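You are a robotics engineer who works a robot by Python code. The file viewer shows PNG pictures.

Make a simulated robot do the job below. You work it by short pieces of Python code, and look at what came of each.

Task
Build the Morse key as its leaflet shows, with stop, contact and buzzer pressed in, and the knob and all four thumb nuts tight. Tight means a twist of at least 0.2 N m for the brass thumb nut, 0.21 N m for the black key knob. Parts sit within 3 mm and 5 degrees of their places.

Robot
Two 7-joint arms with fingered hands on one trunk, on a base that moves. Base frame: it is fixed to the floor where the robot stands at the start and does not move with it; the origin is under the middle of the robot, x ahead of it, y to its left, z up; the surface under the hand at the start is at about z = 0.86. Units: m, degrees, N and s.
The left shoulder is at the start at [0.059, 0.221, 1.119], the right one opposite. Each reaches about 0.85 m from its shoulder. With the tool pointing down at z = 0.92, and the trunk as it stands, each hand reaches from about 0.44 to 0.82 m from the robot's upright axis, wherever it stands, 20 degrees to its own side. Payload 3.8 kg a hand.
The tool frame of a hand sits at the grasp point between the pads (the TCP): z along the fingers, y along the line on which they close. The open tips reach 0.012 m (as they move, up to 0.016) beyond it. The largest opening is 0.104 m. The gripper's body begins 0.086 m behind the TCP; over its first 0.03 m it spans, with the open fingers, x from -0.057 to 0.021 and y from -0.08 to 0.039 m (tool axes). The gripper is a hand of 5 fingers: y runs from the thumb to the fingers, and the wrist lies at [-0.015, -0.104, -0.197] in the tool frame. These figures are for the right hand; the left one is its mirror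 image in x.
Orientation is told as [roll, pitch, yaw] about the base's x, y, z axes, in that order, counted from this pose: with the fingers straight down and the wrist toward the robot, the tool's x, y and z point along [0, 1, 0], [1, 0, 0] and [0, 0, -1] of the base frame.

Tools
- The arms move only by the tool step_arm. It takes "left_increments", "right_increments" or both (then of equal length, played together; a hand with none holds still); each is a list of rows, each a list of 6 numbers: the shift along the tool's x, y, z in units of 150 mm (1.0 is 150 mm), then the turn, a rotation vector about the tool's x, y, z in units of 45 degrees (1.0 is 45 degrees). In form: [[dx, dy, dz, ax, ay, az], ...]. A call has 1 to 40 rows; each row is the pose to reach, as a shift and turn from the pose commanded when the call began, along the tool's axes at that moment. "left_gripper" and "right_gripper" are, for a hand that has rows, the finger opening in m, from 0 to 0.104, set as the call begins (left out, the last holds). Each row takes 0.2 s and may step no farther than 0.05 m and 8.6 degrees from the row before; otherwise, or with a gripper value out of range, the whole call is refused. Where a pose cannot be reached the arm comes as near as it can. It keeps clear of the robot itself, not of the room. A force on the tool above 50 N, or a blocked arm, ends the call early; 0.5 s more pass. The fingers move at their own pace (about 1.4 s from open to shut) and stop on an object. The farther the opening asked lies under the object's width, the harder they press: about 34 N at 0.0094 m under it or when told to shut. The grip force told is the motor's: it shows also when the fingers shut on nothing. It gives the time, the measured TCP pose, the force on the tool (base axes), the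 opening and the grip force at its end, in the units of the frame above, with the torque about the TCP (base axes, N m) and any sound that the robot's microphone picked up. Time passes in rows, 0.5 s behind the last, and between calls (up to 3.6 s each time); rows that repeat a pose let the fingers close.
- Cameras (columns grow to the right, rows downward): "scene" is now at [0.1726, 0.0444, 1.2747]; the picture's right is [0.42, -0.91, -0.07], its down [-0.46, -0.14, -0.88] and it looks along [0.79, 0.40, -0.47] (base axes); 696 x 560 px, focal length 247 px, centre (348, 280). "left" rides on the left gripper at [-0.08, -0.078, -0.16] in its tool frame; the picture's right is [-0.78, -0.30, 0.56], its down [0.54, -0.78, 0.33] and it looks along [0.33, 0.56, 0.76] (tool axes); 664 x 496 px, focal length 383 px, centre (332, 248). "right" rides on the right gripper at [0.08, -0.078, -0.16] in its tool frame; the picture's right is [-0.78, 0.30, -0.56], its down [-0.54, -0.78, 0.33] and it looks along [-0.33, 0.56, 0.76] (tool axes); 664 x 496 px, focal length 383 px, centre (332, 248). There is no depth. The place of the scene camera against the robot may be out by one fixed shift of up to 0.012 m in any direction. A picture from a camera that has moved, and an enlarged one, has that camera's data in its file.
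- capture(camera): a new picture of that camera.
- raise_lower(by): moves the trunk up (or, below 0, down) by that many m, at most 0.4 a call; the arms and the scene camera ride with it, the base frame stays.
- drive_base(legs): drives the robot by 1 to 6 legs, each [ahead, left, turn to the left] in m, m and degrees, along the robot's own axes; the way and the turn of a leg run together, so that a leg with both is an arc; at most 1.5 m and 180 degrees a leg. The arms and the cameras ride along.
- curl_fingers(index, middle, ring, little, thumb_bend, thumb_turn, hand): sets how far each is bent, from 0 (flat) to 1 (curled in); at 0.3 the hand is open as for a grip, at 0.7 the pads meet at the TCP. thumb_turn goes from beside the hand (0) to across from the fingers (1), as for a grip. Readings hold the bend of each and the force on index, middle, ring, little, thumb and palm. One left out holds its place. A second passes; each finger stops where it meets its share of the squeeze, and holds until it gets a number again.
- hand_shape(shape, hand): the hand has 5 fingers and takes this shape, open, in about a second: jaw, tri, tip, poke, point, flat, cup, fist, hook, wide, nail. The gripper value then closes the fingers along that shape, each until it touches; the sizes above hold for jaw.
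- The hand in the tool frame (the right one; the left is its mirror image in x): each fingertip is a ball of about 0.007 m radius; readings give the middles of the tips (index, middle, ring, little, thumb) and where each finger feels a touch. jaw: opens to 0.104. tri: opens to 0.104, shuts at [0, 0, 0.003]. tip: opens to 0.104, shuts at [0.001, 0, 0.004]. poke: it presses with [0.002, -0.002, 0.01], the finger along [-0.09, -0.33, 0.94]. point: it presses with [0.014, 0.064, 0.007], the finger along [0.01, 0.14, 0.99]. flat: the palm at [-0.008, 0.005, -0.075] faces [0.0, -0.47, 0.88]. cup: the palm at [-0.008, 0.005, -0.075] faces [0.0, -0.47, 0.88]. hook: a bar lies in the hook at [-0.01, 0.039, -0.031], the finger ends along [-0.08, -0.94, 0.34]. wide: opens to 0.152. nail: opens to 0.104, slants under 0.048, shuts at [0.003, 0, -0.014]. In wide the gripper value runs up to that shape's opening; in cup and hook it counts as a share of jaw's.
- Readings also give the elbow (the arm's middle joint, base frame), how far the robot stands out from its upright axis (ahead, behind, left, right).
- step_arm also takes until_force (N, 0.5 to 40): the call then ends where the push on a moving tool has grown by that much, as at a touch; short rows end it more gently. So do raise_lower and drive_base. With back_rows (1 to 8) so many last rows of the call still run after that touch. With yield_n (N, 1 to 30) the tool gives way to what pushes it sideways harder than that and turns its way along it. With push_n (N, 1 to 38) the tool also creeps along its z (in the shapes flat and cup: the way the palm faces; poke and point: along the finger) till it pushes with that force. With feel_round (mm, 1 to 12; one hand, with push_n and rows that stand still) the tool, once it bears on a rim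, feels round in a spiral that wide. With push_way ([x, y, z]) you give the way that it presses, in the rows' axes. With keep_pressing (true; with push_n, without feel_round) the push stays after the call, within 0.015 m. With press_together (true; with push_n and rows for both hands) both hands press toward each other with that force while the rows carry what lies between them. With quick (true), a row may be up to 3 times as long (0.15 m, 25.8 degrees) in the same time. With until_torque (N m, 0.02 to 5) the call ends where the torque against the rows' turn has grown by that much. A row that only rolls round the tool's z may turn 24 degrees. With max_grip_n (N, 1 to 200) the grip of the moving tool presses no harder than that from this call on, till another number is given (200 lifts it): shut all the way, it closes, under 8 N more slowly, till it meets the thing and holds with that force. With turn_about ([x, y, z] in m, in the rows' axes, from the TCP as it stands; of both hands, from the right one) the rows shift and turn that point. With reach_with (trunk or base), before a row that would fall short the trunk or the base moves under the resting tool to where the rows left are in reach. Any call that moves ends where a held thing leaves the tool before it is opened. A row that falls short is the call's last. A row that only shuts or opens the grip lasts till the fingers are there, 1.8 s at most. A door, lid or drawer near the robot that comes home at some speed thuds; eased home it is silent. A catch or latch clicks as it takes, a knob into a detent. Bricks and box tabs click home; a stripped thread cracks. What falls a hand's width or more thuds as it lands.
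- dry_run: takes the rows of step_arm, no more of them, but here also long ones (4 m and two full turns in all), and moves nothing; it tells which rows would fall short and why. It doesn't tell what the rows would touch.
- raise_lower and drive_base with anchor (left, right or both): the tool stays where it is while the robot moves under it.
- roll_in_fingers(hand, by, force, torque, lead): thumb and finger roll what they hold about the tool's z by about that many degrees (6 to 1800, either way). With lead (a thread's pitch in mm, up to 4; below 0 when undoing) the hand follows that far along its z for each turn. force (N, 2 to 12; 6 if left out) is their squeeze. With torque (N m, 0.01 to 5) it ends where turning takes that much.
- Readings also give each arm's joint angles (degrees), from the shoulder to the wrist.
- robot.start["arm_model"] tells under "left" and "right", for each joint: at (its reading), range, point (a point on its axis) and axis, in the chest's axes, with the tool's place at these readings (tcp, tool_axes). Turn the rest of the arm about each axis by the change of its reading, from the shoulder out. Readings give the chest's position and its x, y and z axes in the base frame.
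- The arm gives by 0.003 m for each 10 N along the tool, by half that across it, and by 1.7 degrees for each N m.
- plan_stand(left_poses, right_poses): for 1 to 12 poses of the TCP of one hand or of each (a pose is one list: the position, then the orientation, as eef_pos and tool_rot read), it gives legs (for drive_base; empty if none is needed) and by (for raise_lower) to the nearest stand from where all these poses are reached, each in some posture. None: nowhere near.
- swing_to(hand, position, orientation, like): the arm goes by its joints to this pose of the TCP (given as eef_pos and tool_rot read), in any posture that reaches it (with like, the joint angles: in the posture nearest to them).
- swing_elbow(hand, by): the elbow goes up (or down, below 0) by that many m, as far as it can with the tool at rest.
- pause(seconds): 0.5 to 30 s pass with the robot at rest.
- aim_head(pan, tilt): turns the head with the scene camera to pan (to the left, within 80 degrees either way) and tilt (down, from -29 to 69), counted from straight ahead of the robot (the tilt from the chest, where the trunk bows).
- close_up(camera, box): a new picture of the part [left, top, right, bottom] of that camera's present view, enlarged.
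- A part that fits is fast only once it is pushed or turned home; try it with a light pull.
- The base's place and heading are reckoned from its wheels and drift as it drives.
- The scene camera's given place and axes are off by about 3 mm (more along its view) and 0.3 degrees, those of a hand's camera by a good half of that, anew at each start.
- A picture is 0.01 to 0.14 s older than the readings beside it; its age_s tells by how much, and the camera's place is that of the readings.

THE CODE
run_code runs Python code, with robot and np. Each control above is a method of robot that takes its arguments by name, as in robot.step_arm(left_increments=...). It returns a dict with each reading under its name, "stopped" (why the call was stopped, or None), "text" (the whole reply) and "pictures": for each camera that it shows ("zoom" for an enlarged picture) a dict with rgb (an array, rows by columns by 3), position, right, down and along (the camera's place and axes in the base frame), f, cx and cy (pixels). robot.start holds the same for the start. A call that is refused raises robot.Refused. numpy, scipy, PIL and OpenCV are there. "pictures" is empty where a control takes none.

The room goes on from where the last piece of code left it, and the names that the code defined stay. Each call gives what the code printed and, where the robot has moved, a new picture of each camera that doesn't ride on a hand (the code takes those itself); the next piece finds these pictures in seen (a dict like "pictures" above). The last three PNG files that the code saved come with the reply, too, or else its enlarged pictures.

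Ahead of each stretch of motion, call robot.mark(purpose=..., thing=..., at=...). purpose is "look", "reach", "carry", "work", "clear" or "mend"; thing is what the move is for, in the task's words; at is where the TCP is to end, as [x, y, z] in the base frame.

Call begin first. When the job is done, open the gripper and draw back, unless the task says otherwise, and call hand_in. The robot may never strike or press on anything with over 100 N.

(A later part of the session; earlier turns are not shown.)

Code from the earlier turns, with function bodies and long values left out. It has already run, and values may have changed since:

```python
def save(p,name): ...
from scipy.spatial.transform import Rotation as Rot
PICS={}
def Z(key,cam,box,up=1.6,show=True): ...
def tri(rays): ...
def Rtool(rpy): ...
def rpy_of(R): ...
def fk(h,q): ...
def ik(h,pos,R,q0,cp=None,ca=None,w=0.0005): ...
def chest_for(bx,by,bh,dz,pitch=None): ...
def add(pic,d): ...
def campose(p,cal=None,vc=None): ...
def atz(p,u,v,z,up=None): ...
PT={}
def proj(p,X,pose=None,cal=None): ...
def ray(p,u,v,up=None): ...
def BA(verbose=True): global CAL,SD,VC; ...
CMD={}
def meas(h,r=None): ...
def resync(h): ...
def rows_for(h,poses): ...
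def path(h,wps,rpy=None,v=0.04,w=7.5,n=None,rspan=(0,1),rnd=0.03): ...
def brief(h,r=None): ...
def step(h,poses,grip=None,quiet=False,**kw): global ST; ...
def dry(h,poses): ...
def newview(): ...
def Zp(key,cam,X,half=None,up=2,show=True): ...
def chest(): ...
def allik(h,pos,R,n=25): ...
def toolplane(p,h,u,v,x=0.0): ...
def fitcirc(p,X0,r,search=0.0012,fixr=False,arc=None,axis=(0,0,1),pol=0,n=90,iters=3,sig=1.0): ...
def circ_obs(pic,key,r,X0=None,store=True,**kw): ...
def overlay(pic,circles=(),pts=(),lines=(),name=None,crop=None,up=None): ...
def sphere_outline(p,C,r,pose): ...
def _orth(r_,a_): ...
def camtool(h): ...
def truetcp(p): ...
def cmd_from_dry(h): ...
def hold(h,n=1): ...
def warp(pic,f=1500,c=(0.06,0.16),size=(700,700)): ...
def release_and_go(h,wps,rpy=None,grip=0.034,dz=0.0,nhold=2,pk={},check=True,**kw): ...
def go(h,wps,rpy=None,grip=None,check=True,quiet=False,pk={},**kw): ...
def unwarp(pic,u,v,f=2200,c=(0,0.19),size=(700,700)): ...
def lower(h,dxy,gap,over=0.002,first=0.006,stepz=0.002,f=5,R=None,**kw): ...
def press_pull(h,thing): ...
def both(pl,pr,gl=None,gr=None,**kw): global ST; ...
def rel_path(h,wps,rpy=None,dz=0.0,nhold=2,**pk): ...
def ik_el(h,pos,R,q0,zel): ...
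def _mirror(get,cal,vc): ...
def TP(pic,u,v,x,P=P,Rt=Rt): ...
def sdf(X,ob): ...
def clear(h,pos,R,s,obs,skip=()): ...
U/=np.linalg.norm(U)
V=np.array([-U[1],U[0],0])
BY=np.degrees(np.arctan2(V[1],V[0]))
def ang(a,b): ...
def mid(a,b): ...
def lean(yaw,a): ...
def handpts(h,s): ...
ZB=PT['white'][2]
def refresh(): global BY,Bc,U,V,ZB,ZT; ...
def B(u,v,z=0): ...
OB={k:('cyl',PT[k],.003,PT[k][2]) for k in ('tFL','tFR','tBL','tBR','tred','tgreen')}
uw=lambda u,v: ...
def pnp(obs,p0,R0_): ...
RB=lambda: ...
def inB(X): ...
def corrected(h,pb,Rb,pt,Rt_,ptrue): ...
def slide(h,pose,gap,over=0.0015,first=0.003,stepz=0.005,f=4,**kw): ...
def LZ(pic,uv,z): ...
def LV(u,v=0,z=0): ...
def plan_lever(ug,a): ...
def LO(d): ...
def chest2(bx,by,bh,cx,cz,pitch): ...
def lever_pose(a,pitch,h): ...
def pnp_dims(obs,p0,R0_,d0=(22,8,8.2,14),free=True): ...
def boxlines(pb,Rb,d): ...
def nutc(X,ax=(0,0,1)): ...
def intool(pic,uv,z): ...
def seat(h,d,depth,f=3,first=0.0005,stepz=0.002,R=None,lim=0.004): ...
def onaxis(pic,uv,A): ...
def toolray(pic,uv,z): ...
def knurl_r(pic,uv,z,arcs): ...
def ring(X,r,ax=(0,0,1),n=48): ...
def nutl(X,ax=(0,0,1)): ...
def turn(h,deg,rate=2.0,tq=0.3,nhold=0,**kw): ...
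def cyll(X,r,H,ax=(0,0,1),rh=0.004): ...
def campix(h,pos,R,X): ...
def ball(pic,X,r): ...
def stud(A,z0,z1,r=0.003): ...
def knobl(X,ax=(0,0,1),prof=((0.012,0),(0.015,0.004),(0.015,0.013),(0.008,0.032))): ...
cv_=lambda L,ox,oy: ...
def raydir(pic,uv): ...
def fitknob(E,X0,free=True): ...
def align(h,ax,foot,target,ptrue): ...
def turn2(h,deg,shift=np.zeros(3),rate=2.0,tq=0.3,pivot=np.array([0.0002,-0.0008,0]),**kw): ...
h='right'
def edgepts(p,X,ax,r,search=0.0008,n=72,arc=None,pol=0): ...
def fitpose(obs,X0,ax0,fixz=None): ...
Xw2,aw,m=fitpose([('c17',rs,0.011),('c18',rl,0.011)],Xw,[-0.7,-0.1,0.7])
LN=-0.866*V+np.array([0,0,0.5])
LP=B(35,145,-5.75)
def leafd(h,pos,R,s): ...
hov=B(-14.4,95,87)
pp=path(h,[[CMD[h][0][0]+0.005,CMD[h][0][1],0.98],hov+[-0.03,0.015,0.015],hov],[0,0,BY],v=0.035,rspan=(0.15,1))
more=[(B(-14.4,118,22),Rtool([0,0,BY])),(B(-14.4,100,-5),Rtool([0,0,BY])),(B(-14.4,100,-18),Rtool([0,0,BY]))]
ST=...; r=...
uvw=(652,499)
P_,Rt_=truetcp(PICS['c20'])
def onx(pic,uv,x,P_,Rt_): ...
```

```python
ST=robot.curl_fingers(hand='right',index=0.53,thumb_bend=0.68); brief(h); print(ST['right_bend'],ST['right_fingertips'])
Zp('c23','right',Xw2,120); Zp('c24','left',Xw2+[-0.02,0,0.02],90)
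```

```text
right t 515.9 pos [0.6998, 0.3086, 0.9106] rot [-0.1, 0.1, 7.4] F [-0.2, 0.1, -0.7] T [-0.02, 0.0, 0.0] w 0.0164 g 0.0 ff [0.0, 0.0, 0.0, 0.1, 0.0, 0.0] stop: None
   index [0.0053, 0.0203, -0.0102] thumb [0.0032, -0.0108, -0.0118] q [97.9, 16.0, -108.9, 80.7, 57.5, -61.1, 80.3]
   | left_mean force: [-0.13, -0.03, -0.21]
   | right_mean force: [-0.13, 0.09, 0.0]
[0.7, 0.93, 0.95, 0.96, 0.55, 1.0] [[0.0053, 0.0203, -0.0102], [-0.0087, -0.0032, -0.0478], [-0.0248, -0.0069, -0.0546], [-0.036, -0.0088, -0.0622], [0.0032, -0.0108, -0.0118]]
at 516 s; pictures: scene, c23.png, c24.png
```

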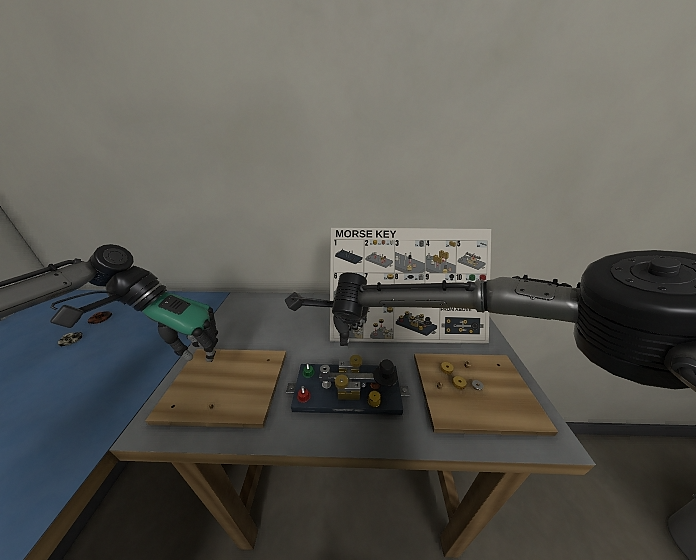

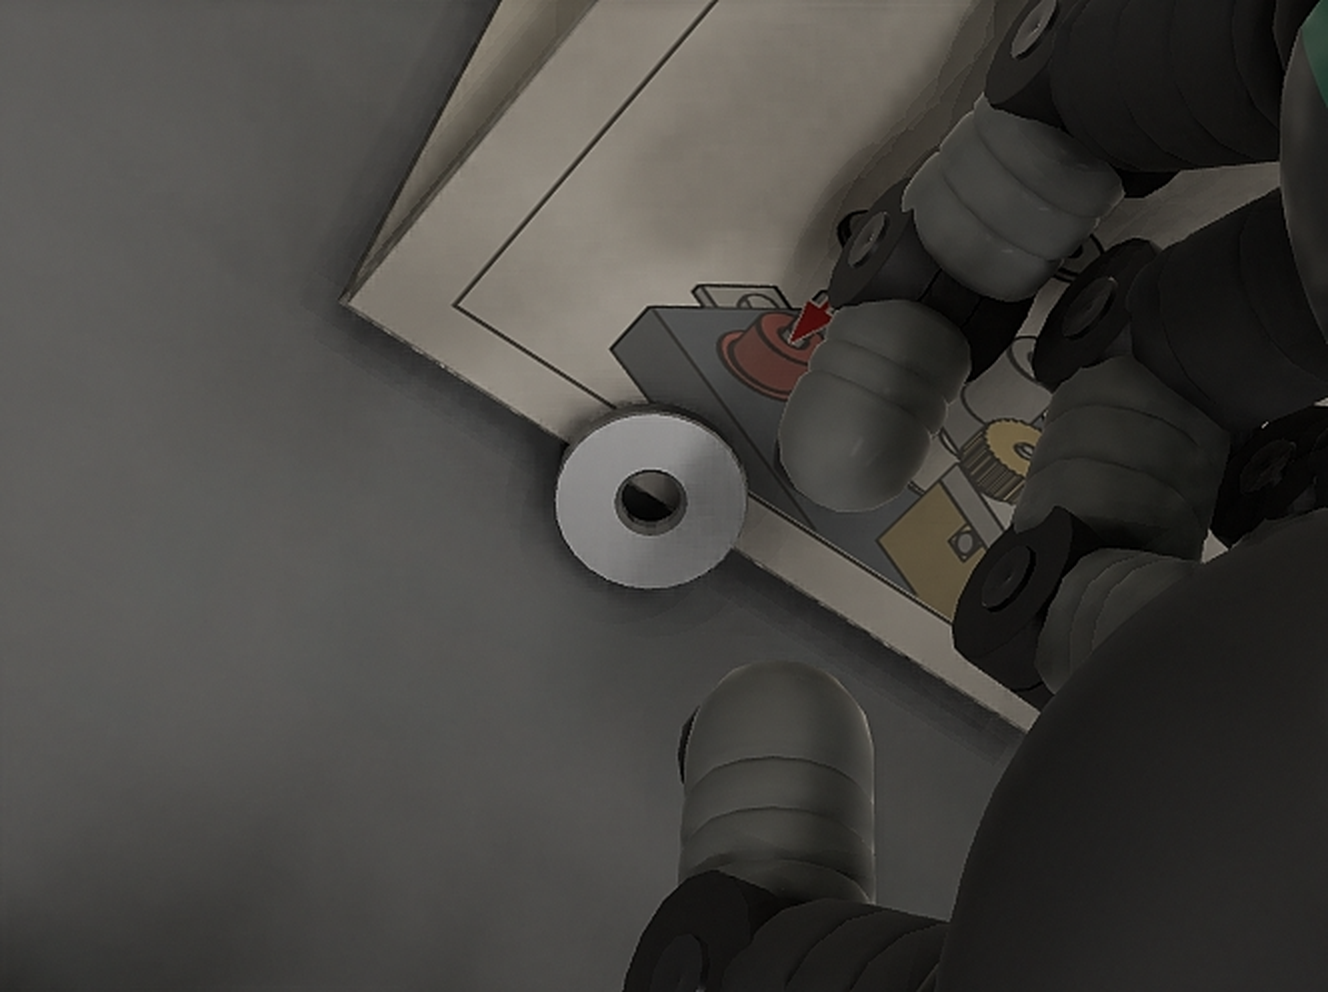

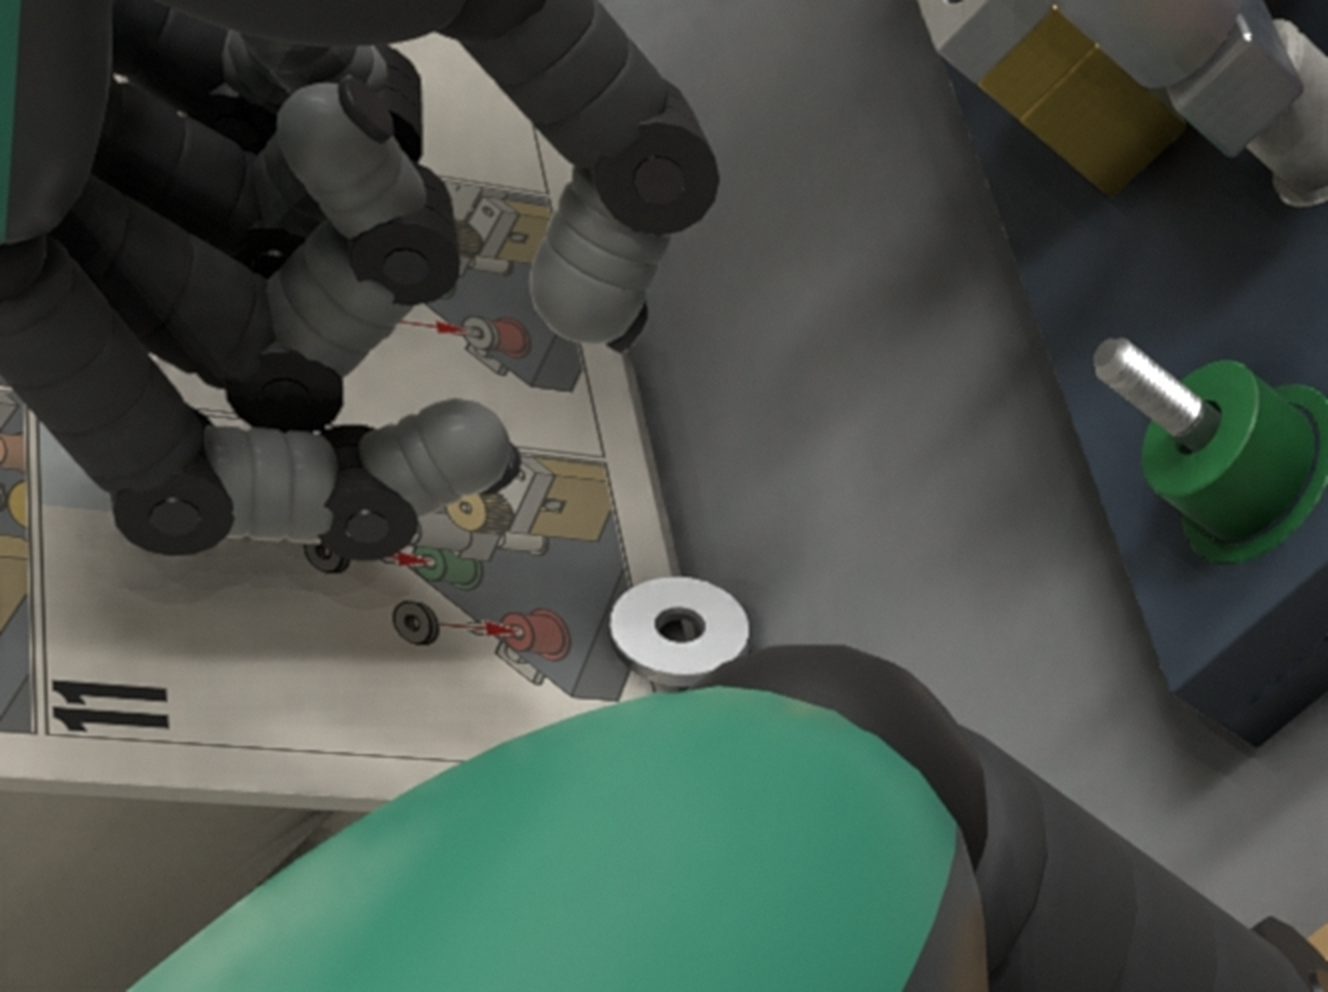

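```python
R7=Rtool([0,0,BY]); off=np.array([0.0,0.0,0.0])
up=B(-14.4,97,72)
print(clear(h,up,R7,0.06,OB),leafd(h,up,R7,0.06))
for v_,h_ in [(124,22),(118,10),(112,-4),(100,-4.5),(90,-4.5),(86,-4.5)]: print(v_,h_,clear(h,B(-14.4,v_,h_),R7,0.0176,OB),leafd(h,B(-14.4,v_,h_),R7,0.0176))
print(inB(CMD[h][0]))
r=go(h,[up],pk=dict(v=0.02),quiet=True)
ST=robot.hand_shape(shape='tip',hand='right'); brief(h)
pp=rel_path(h,[B(-14.4,105,50),B(-14.4,126,21)],nhold=3,v=0.012)
r=step(h,pp,grip=0.02)
Zp('c25','right',Xw2,120); Zp('c26','left',Xw2+[-0.01,0,0.015],70)
```

```text
(np.float64(18.2), 'nutB') (np.float64(17.2), 105)
124 22 (np.float64(46.8), 'board') (np.float64(5.6), 105)
118 10 (np.float64(35.6), 'board') (np.float64(4.8), 105)
112 -4 (np.float64(23.1), 'board') (np.float64(3.0), 105)
100 -4.5 (np.float64(12.6), 'board') (np.float64(13.1), 105)
90 -4.5 (np.float64(4.4), 'board') (np.float64(21.8), 105)
86 -4.5 (np.float64(1.1), 'board') (np.float64(25.2), 105)
[-13.83 106.92  31.  ]
right t 518.1 pos [0.691, 0.3064, 0.949] rot [-0.1, 0.1, 7.3] F [0.7, -0.3, 0.3] T [0.01, 0.01, 0.02] w 0.0919 g 0.0 ff [0.1, 0.0, 0.0, 0.0, 0.0, 0.0] stop: None
   index [0.0003, 0.0565, 0.0023] thumb [-0.0003, -0.0572, 0.0017] q [101.8, 17.8, -107.3, 85.1, 60.4, -64.6, 79.9]
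right t 522.1 pos [0.7196, 0.3109, 0.9004] rot [-0.1, 0.1, 7.4] F [-0.2, 0.0, -0.1] T [0.0, 0.0, 0.0] w 0.0175 g 0.1 ff [0.1, 0.0, 0.0, 0.0, 0.0, 0.0] stop: None
   index [0.0005, 0.0168, 0.0038] thumb [-0.0004, -0.0177, 0.0032] q [95.4, 13.7, -108.3, 74.1, 57.8, -58.9, 76.9]
   | right joints allow a turn about the tool's z of: [60.0, -90.0]
at 522 s; pictures: scene, c25.png, c26.png
```

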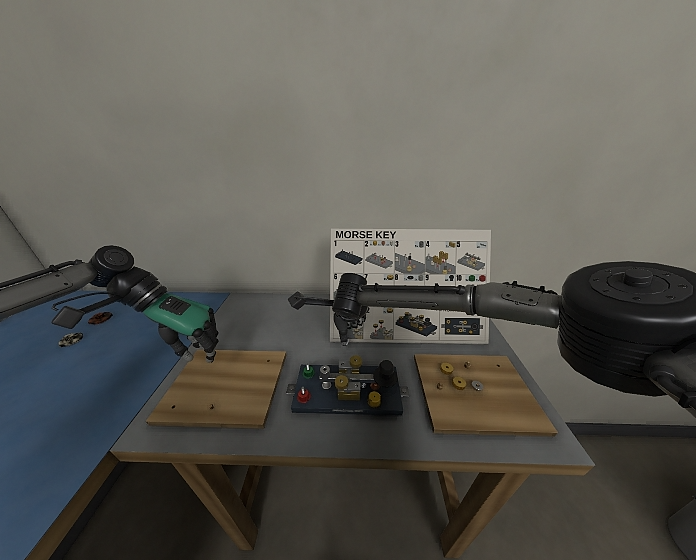

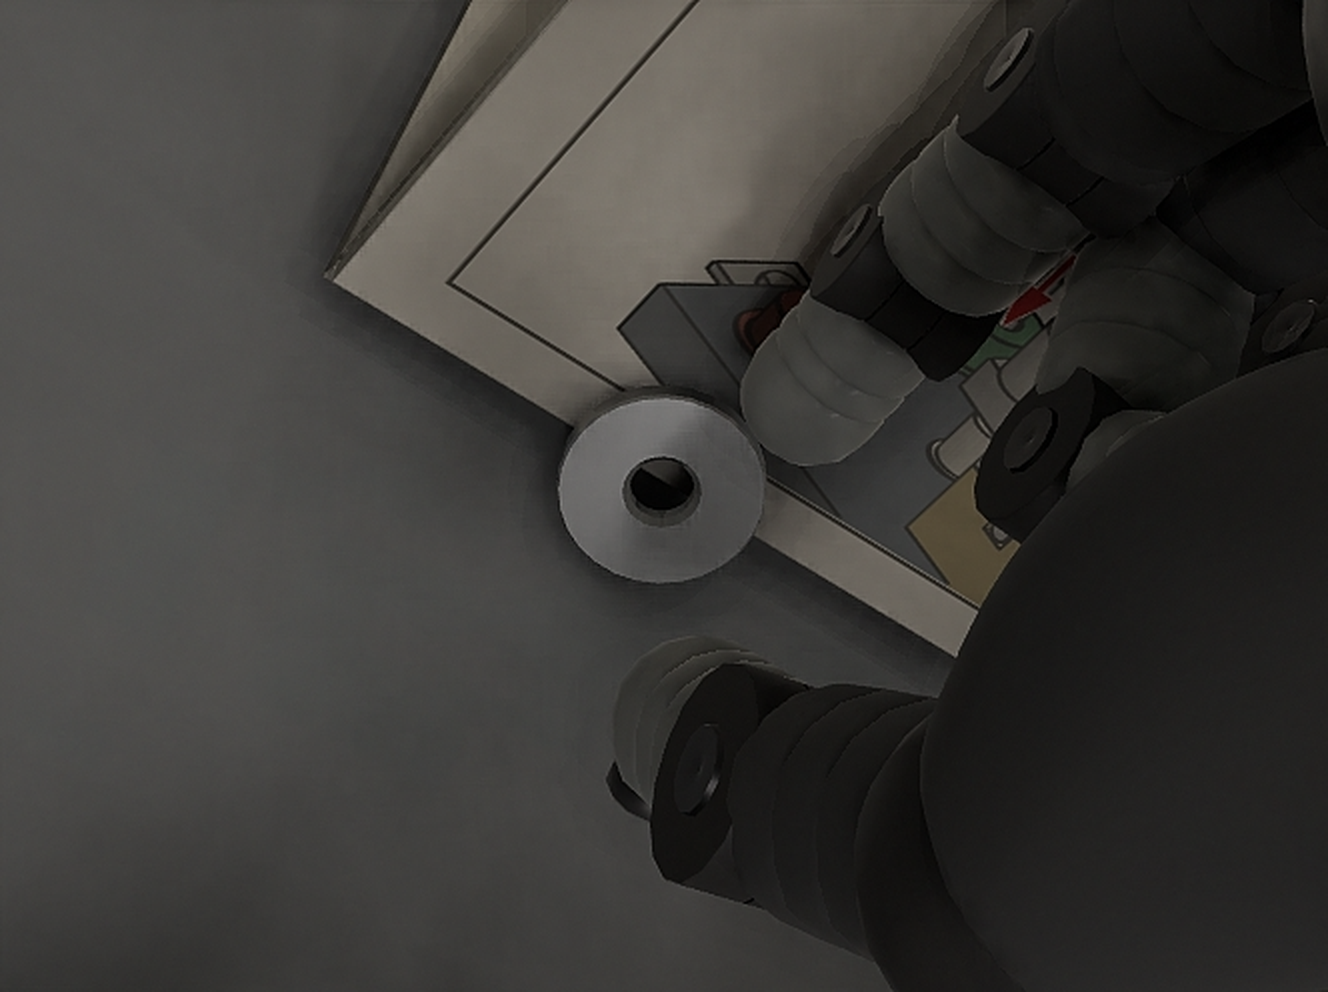

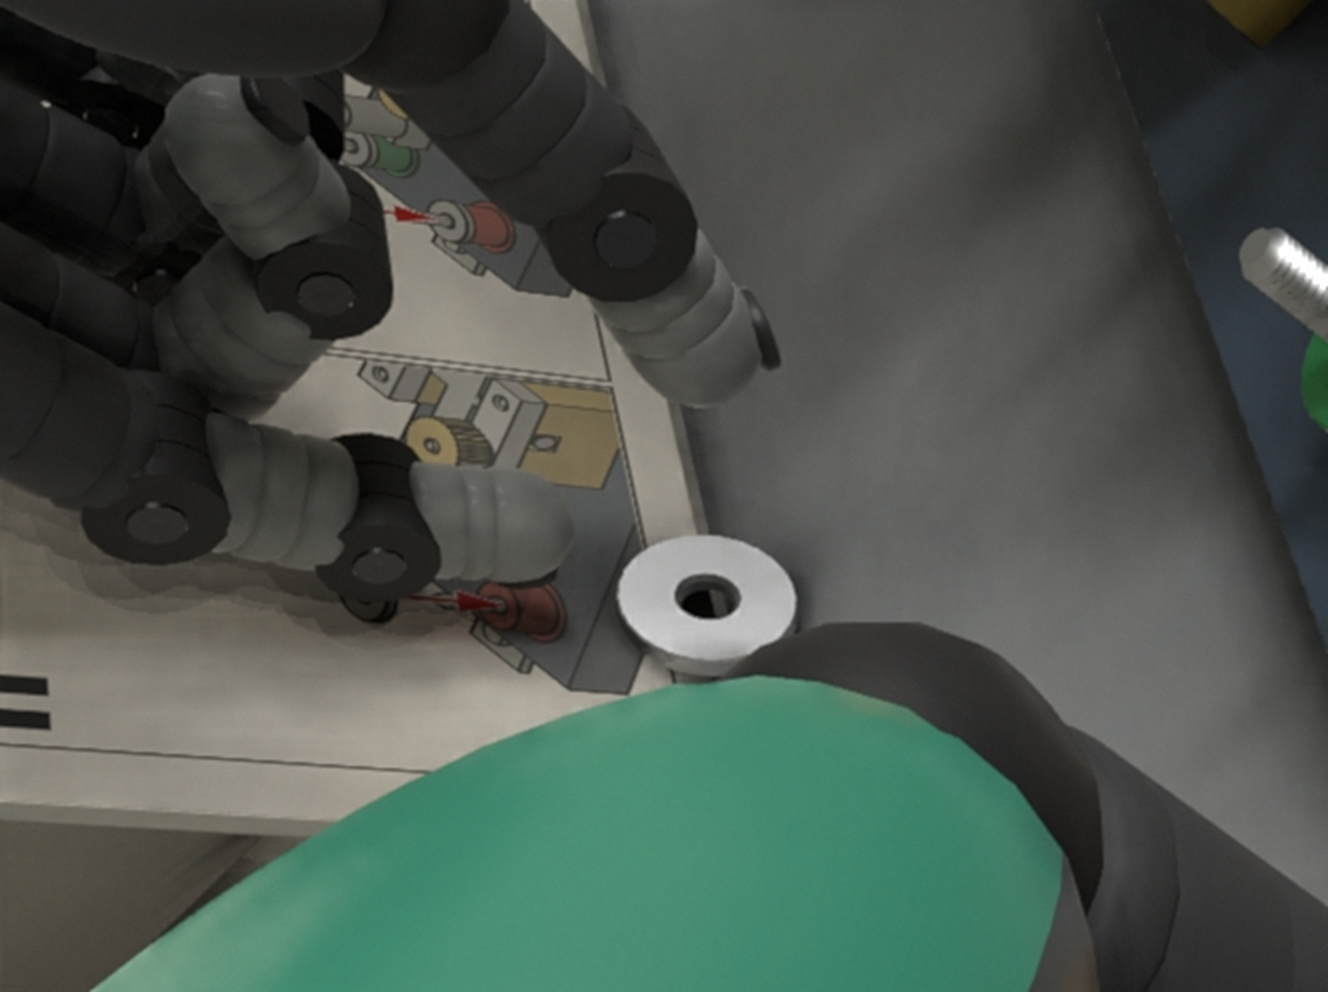

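```python
add('c25',{'fw':(662,490)}); add('c20',{'fw':(652,499)}); add('c17',{'fw':(611,494)}); add('c18',{'fw':(566,735)}); add('c26',{'fw':(707,596)}); add('c21',{'fw':(680,624)})
PT['fw']=Xw2.copy()
add('c21',{'tgreen':(1113,359)}); add('c26',{'tgreen':(1262,253)}); add('c18',{'tgreen':(1262,298)}); add('c22',{'tgreen':(266,838)})
# printed points on the leaflet
PT['lfA']=B(-45,145,-5.7); add('c25',{'lfA':(448,284)}); add('c20',{'lfA':(457,304)}); add('c22',{'lfA':(576,531)})
PT['lfD']=B(34.9,144.9,-5.7); add('c17',{'lfD':(833,470)}); add('c18',{'lfD':(442,464)}); add('c22',{'lfD':(934,537)}); add('c26',{'lfD':(610,385)}); add('c21',{'lfD':(606,458)})
PT['lfN']=B(67.1,164.2,27.4); add('c17',{'lfN':(981,300)}); add('c18',{'lfN':(30,231)}); add('c22',{'lfN':(1083,368)})
PT['lfW']=B(-13,162,24); add('c18',{'lfW':(129,730)}); add('c21',{'lfW':(413,622)}); add('c20',{'lfW':(884,240)})
BA(False); refresh()
for k in ('fw','lfA','lfD','lfN','lfW'): print(k,np.round(inB(PT[k]),1))
Pl=np.array([PT[k] for k in ('lfA','lfD','lfN','lfW')]); LP=Pl.mean(0); LN=np.linalg.svd(Pl-LP)[2][2]; LN*=np.sign(LN[2]); print(LN@U,LN@V,LN[2],(Pl-LP)@LN)
P_,Rt_=truetcp(PICS['c25']); print('tcp',inB(P_),'cmd',inB(CMD[h][0]))
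for nm,a,b in [('iDIP',(851,232),(378,565)),('iPIP',(1009,60),(157,523)),('iball',(808,400),(518,527)),('tball',(692,715),(703,345)),('tIP',(698,770),(625,240)),('tnail',(613,772),(772,366))]:
    X,e=tri([ray(PICS['c25'],*a),ray(PICS['c26'],*b)])[:2]; print(nm,np.round(Rt_.T@(X-P_)*1000,1),np.round(e[0]*1000,2),'to leaflet',round((X-LP)@LN*1000,1))
for x in (0.003,0.005): print('inail',onx('c26',(553,576),x,P_,Rt_))
Zp('c27','left',P_+Rt_@[0,0.019,0.006],30)
```

```text
fw [-14.3 137.9  -7.2]
lfA [-44.9 144.2  -5.2]
lfD [ 34.7 144.8  -5.5]
lfN [ 67.  163.9  27.6]
lfW [-13.9 162.   25.2]
0.007061278593172147 -0.8675018919883387 0.49738376103496035 [ 0.0001 -0.0001  0.0001 -0.0001]
tcp [-13.11 127.88  21.24] cmd [-14.33 125.93  21.04]
iDIP [  9.7  23.8 -10.3] 0.2 to leaflet 12.0
iPIP [ 12.9  30.9 -34.3] 0.22 to leaflet 17.7
iball [ 1.3 14.5  3.6] 0.28 to leaflet 13.1
tball [  1.9 -19.1   3.1] 0.61 to leaflet 42.6
tIP [ 10.3 -29.6 -17.5] 0.01 to leaflet 61.9
tnail [  4.2 -23.7   9.9] 0.21 to leaflet 43.3
inail [ 3.     17.4444 10.4265]
inail [ 5.     16.2707  9.2155]
at 522 s; pictures: c27.png
```

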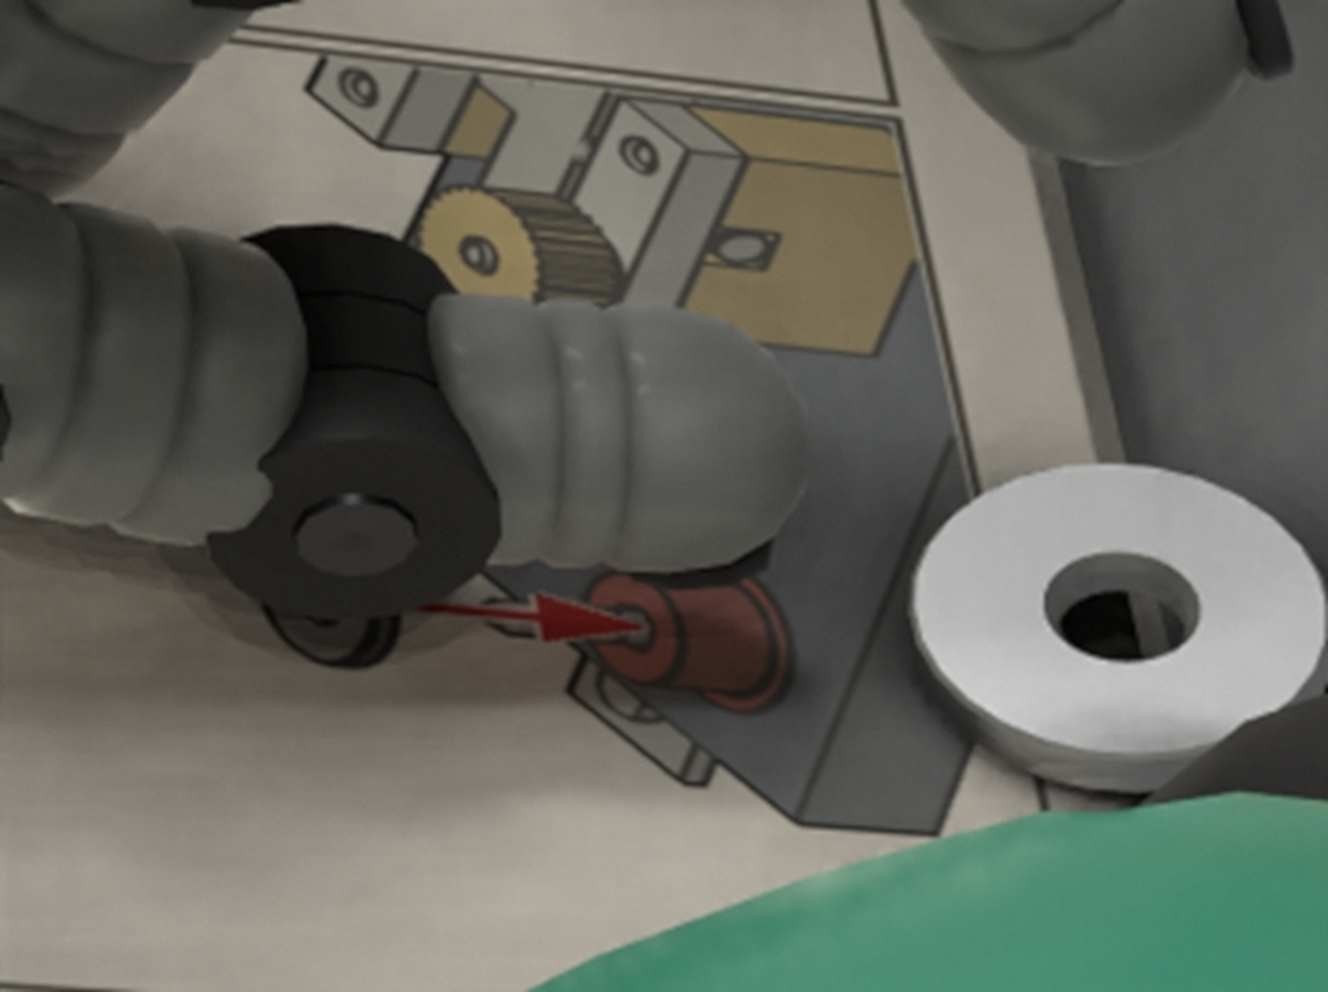

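```python
robot.mark(purpose='mend',thing='washer, raked flat and away from the leaflet',at=list(map(float,B(-14.4,92,-4.5))))
SL=np.array([0,0,1.])-LN*LN[2]; SL/=np.linalg.norm(SL)
c0,R=CMD[h]; c0=c0.copy()
pp=[(c0-LN*n/1000-SL*s/1000,R) for n,s in [(1.5,0.7),(3,2),(3.7,4),(3.8,6),(3.8,8),(3.8,10),(3.8,12),(3.8,14)]]
r=step(h,pp,until_force=2.5)
if r['stopped']: CMD[h]=(CMD[h][0],R); CMD[h]=(cmd_from_dry(h),R)
print(inB(CMD[h][0]))
Zp('c28','right',Xw2,120); Zp('c29','left',Xw2+[-0.005,0,0.005],40)
```

```text
right t 524.0 pos [0.7157, 0.3102, 0.8854] rot [0.0, 0.1, 7.4] F [0.2, -0.7, 0.5] T [0.0, -0.03, -0.02] w 0.0175 g 0.0 ff [1.2, 0.0, 0.0, 0.1, 0.0, 0.1] stop: None
   index [-0.0001, 0.015, 0.004] thumb [-0.0004, -0.0177, 0.0032] q [94.7, 13.3, -109.9, 74.1, 56.8, -57.6, 78.7]
   | right_touch: [[0.0007, 0.0208, 0.0081], -, -, -, -]
   | right joints allow a turn about the tool's z of: [60.0, -90.0]
[-14.3  122.26   7.01]
at 524 s; pictures: scene, c28.png, c29.png
```

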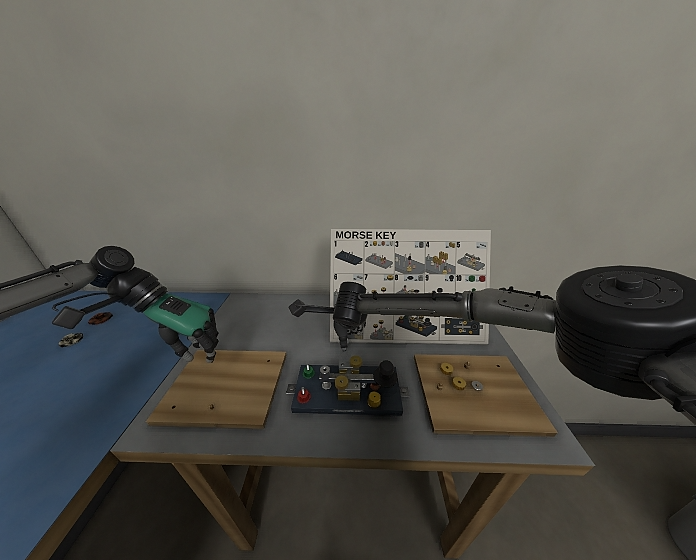

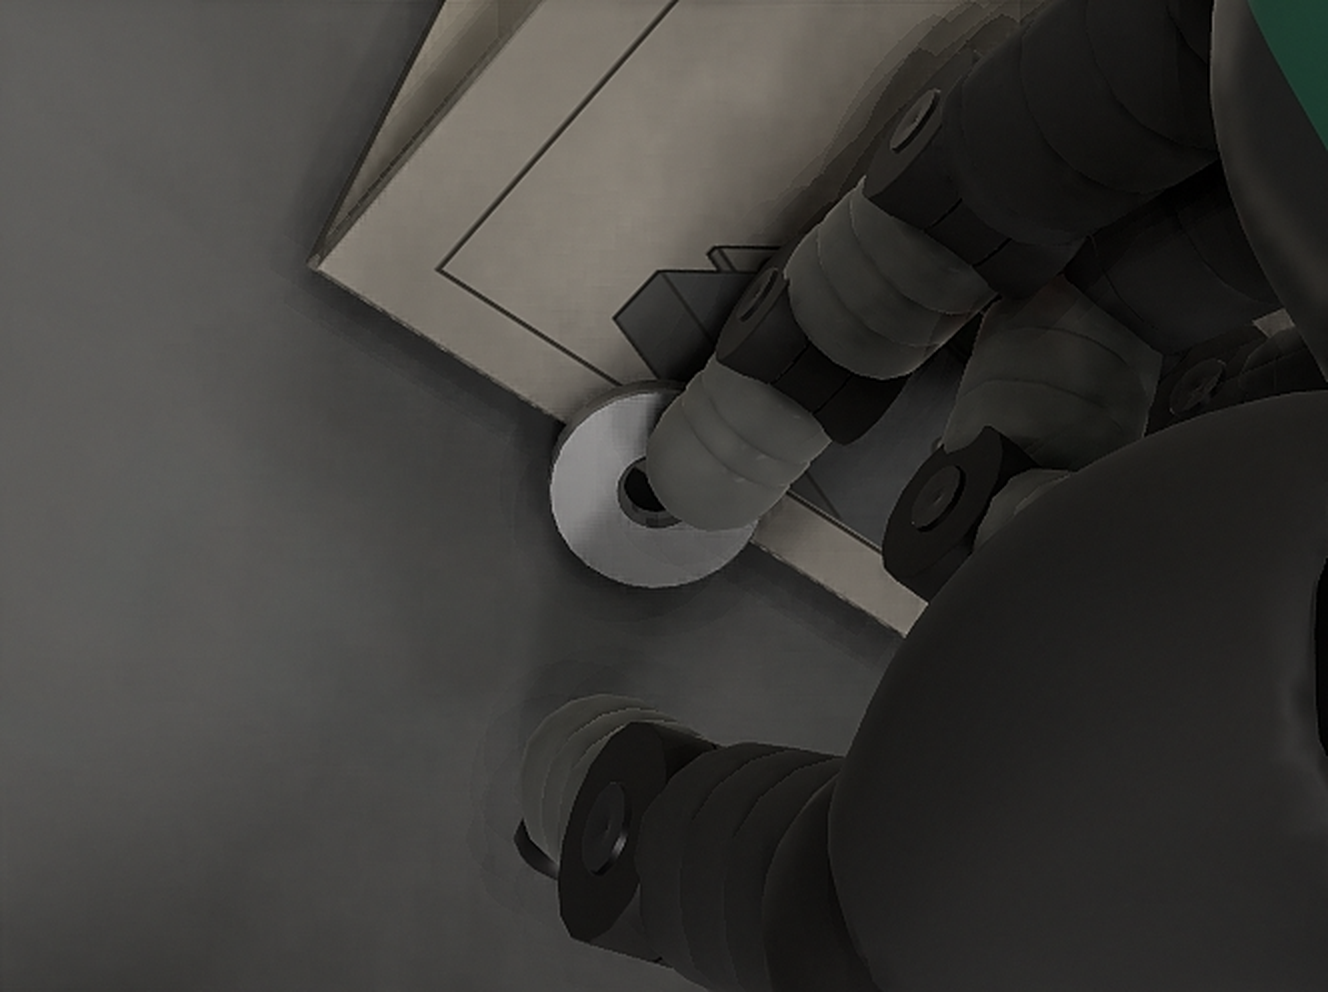

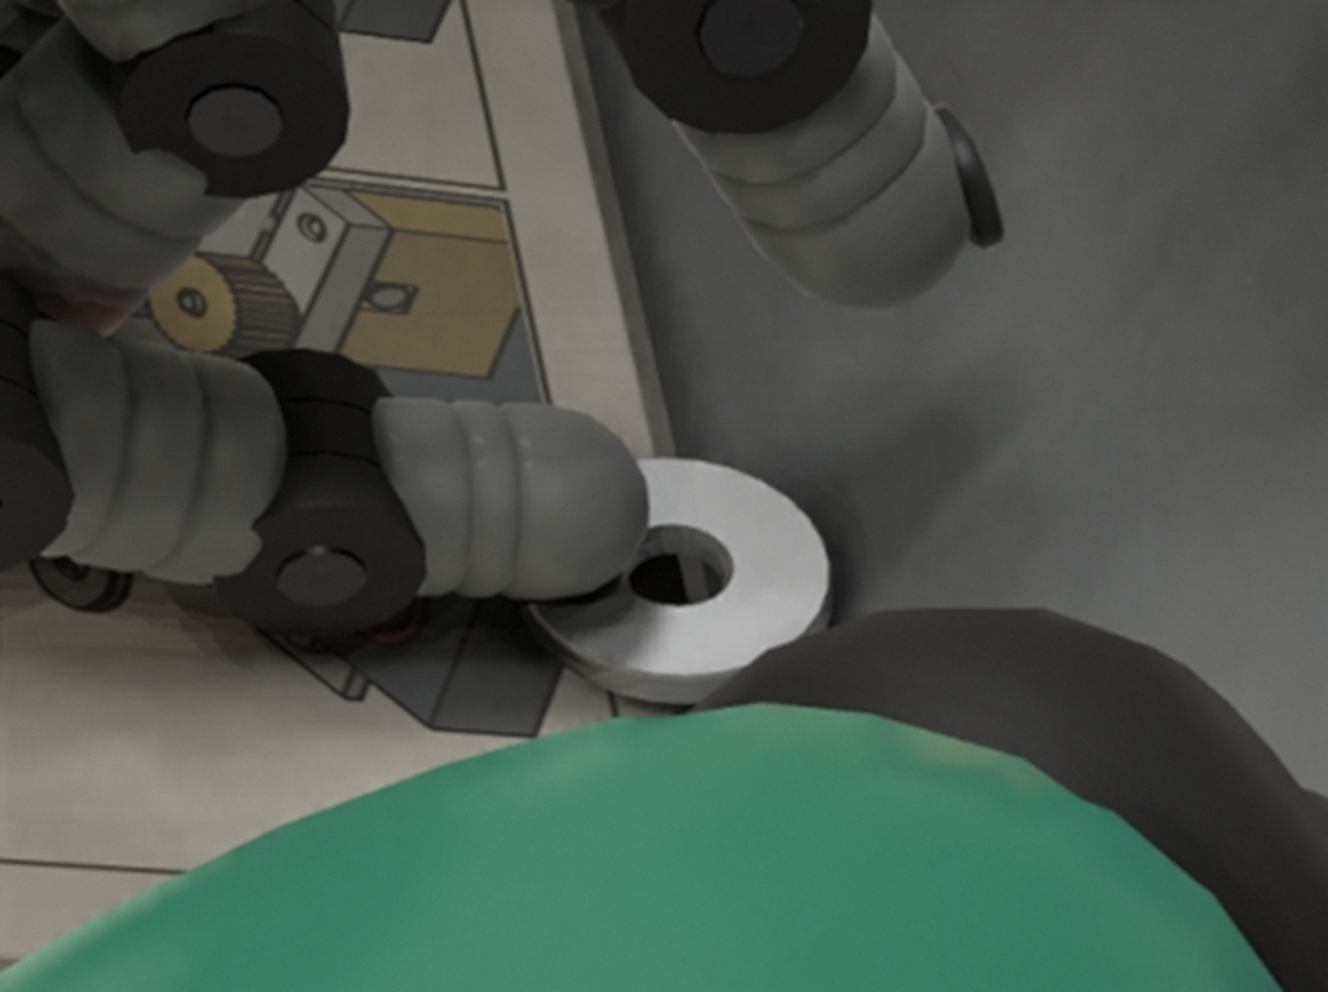

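```python
NE=np.array([0.0005,0.0201,0.0131])
def npose(N,phi): 
    R=Rot.from_rotvec(U*np.radians(phi)).as_matrix()@R7; return (N-R@NE,R)
N0=CMD[h][0]+CMD[h][1]@NE
pp=[npose(N0+SL*s/1000-LN*n/1000,ph) for s,n,ph in [(2,-0.8,1),(6,-1.2,4),(10,-1,7),(12,0,10),(12,1.3,10),(11.5,2.3,10)]]
r=step(h,pp,until_force=3)
print(inB(CMD[h][0]+CMD[h][1]@NE))
Zp('c30','right',Xw2,120); Zp('c31','left',Xw2+[-0.0,0,0.008],30)
```

```text
right t 525.8 pos [0.7214, 0.3097, 0.8902] rot [0.0, -9.7, 7.1] F [-0.6, 0.5, -0.5] T [0.0, -0.01, 0.01] w 0.0195 g 0.1 ff [0.0, 0.0, 0.0, 0.0, 0.0, 0.1] stop: None
   index [0.0002, 0.0174, 0.0036] thumb [-0.0004, -0.0177, 0.0032] q [94.9, 14.9, -112.3, 80.7, 41.9, -58.4, 91.4]
   | right joints allow a turn about the tool's z of: [80.0, -40.0]
[-14.86 150.08   2.74]
at 526 s; pictures: scene, c30.png, c31.png
```

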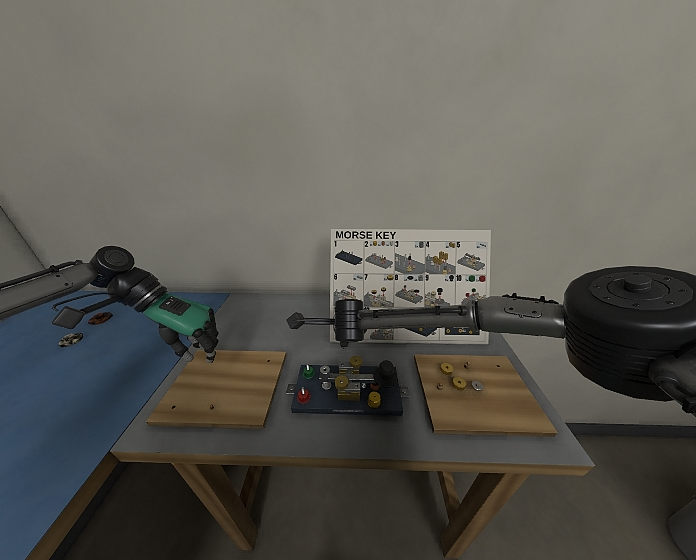

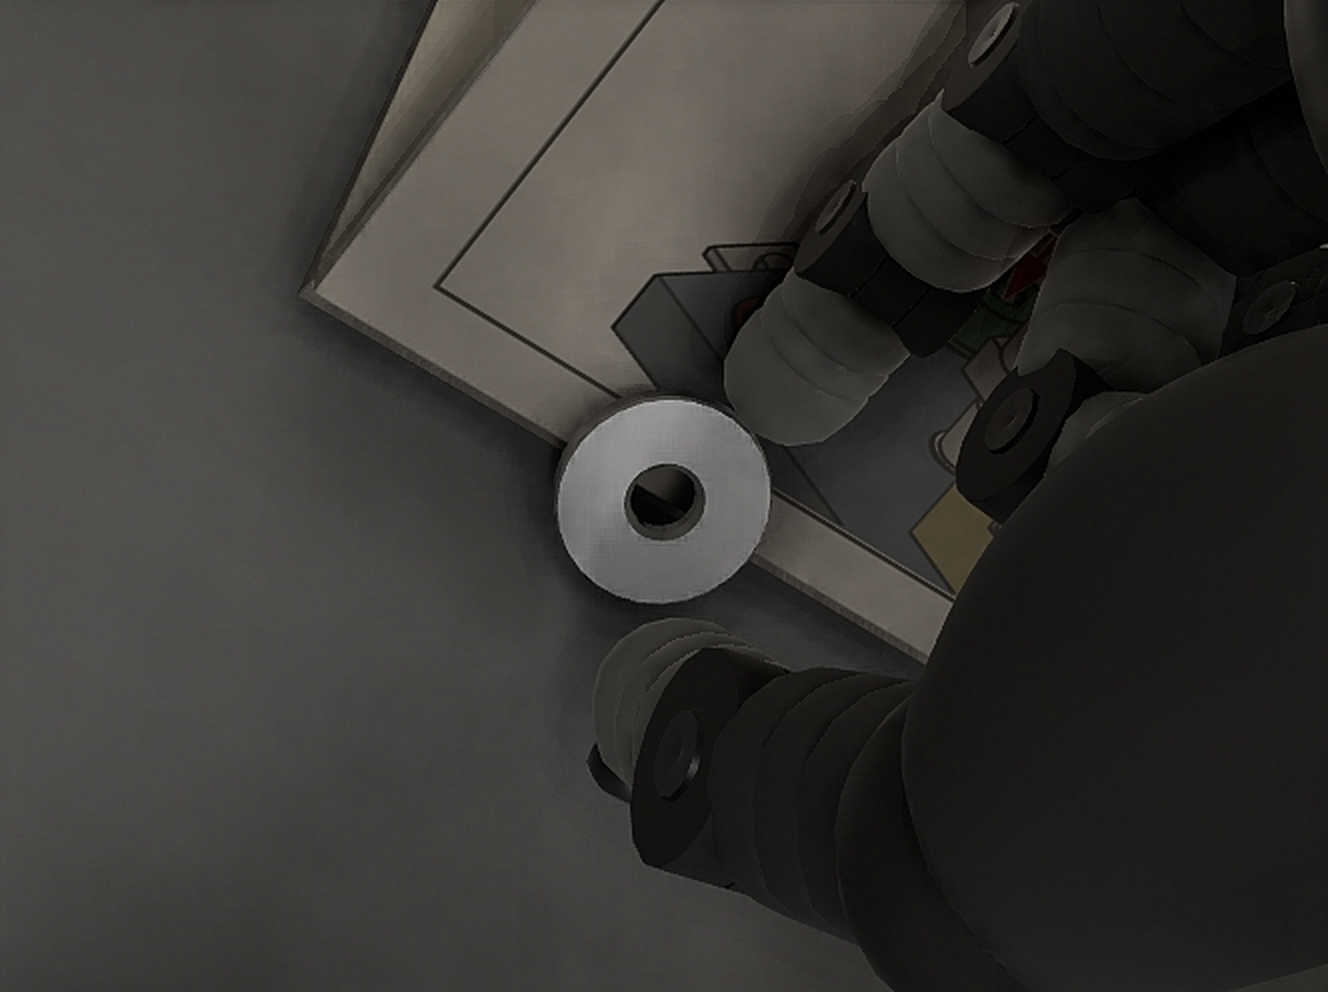

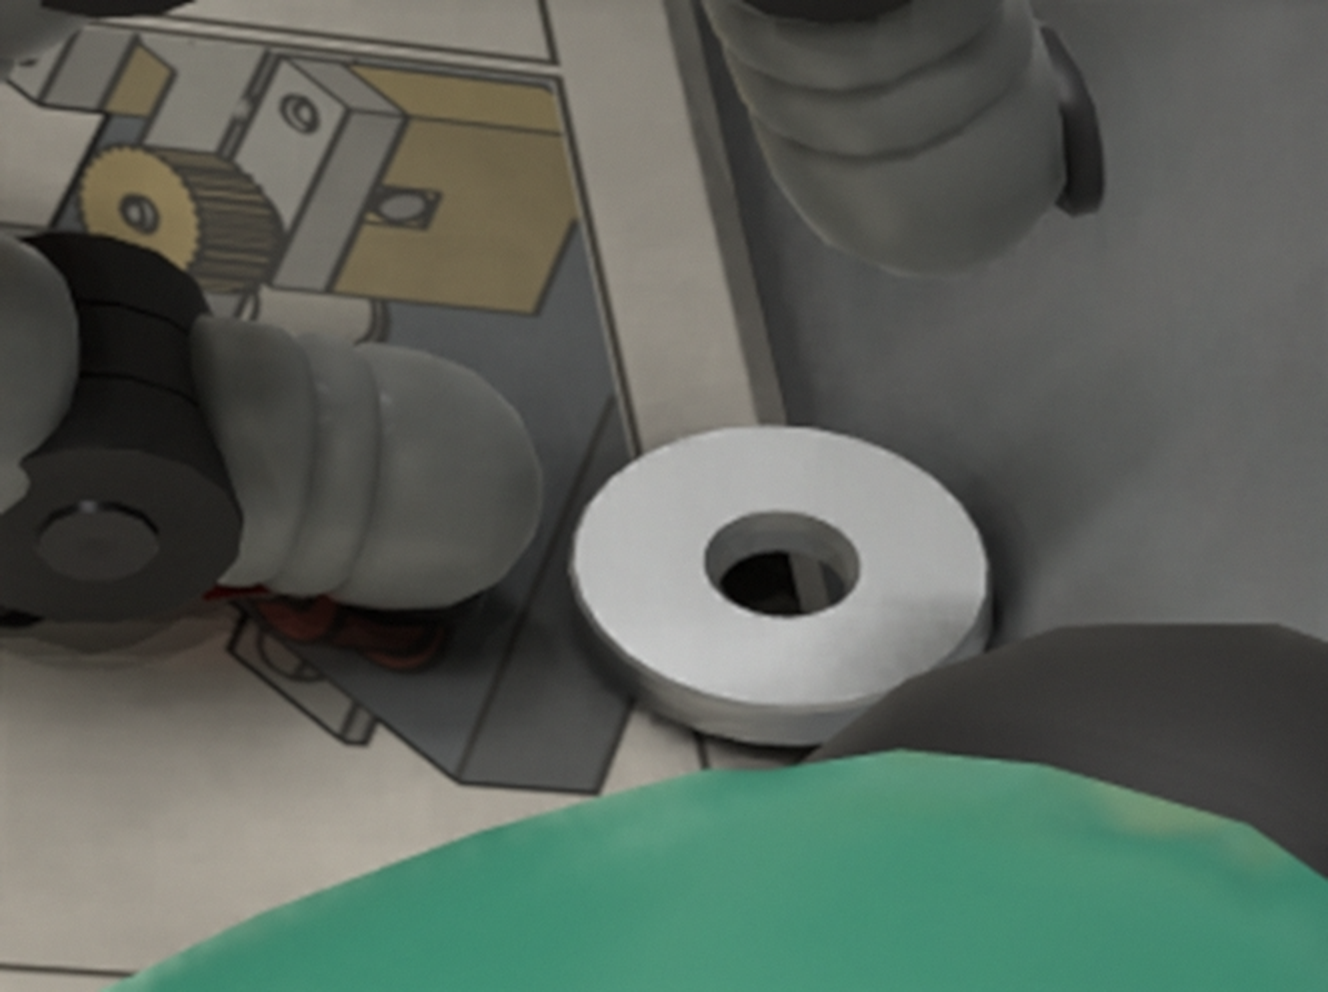

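```python
add('c30',{'lfA':(438,288)}); add('c31',{'lfD':(557,77)})
PT['fw2']=PT['fw'].copy(); add('c30',{'fw2':(664,501)}); add('c31',{'fw2':(782,564)})
BA(False); refresh()
print('washer',inB(PT['fw2']),inB(PT['fw']))
P_,Rt_=truetcp(PICS['c30']); print('tcp',inB(P_),'cmd',inB(CMD[h][0]),'meas',inB(meas(h)[0]))
for nm,a,b in [('iDIP',(838,208),(97,542)),('iball',(791,380),(412,480))]:
    X,e=tri([ray(PICS['c30'],*a),ray(PICS['c31'],*b)])[:2]; print(nm,np.round(Rt_.T@(X-P_)*1000,1),np.round(inB(X),1),np.round(e[0]*1000,2),'to leaflet',round((X-LP)@LN*1000,1))
print('ball by reading',inB(P_+Rt_@np.array(ST['right_fingertips'][0])),(P_+Rt_@np.array(ST['right_fingertips'][0])-LP)@LN)
```

```text
washer [-14.83 137.15  -6.44] [-14.34 137.89  -7.27]
tcp [-13.15 129.29  12.56] cmd [-14.36 128.02  12.25] meas [-13.94 127.8   12.66]
iDIP [ 9.1 24.8 -9.8] [-22.3 152.1  26.3] 0.06 to leaflet 9.0
iball [ 1.4 14.4  3.1] [-14.5 144.   11.9] 0.24 to leaflet 8.9
ball by reading [-13.33 147.05  11.91] 0.006263764734245618
at 526 s; pictures: none, as the robot has not moved
```

```python
N1=CMD[h][0]+CMD[h][1]@NE
pp=[npose(N1+SL*s/1000-LN*n/1000,10) for s,n in [(0,0.8),(-0.3,1.6)]]
r=step(h,pp,until_force=3)
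Zp('c32','left',Xw2+[-0.0,0,0.008],30)
```

```text
right t 526.5 pos [0.7225, 0.31, 0.8897] rot [0.0, -9.7, 7.1] F [0.2, -0.1, 0.6] T [-0.03, 0.0, 0.01] w 0.0195 g 0.1 ff [0.1, 0.1, 0.0, 0.0, 0.1, 0.1] stop: None
   index [0.0002, 0.0174, 0.0036] thumb [-0.0004, -0.0177, 0.0032] q [94.7, 14.8, -112.3, 80.5, 41.9, -58.4, 91.4]
   | right joints allow a turn about the tool's z of: [70.0, -40.0]
at 526 s; pictures: scene, c32.png
```

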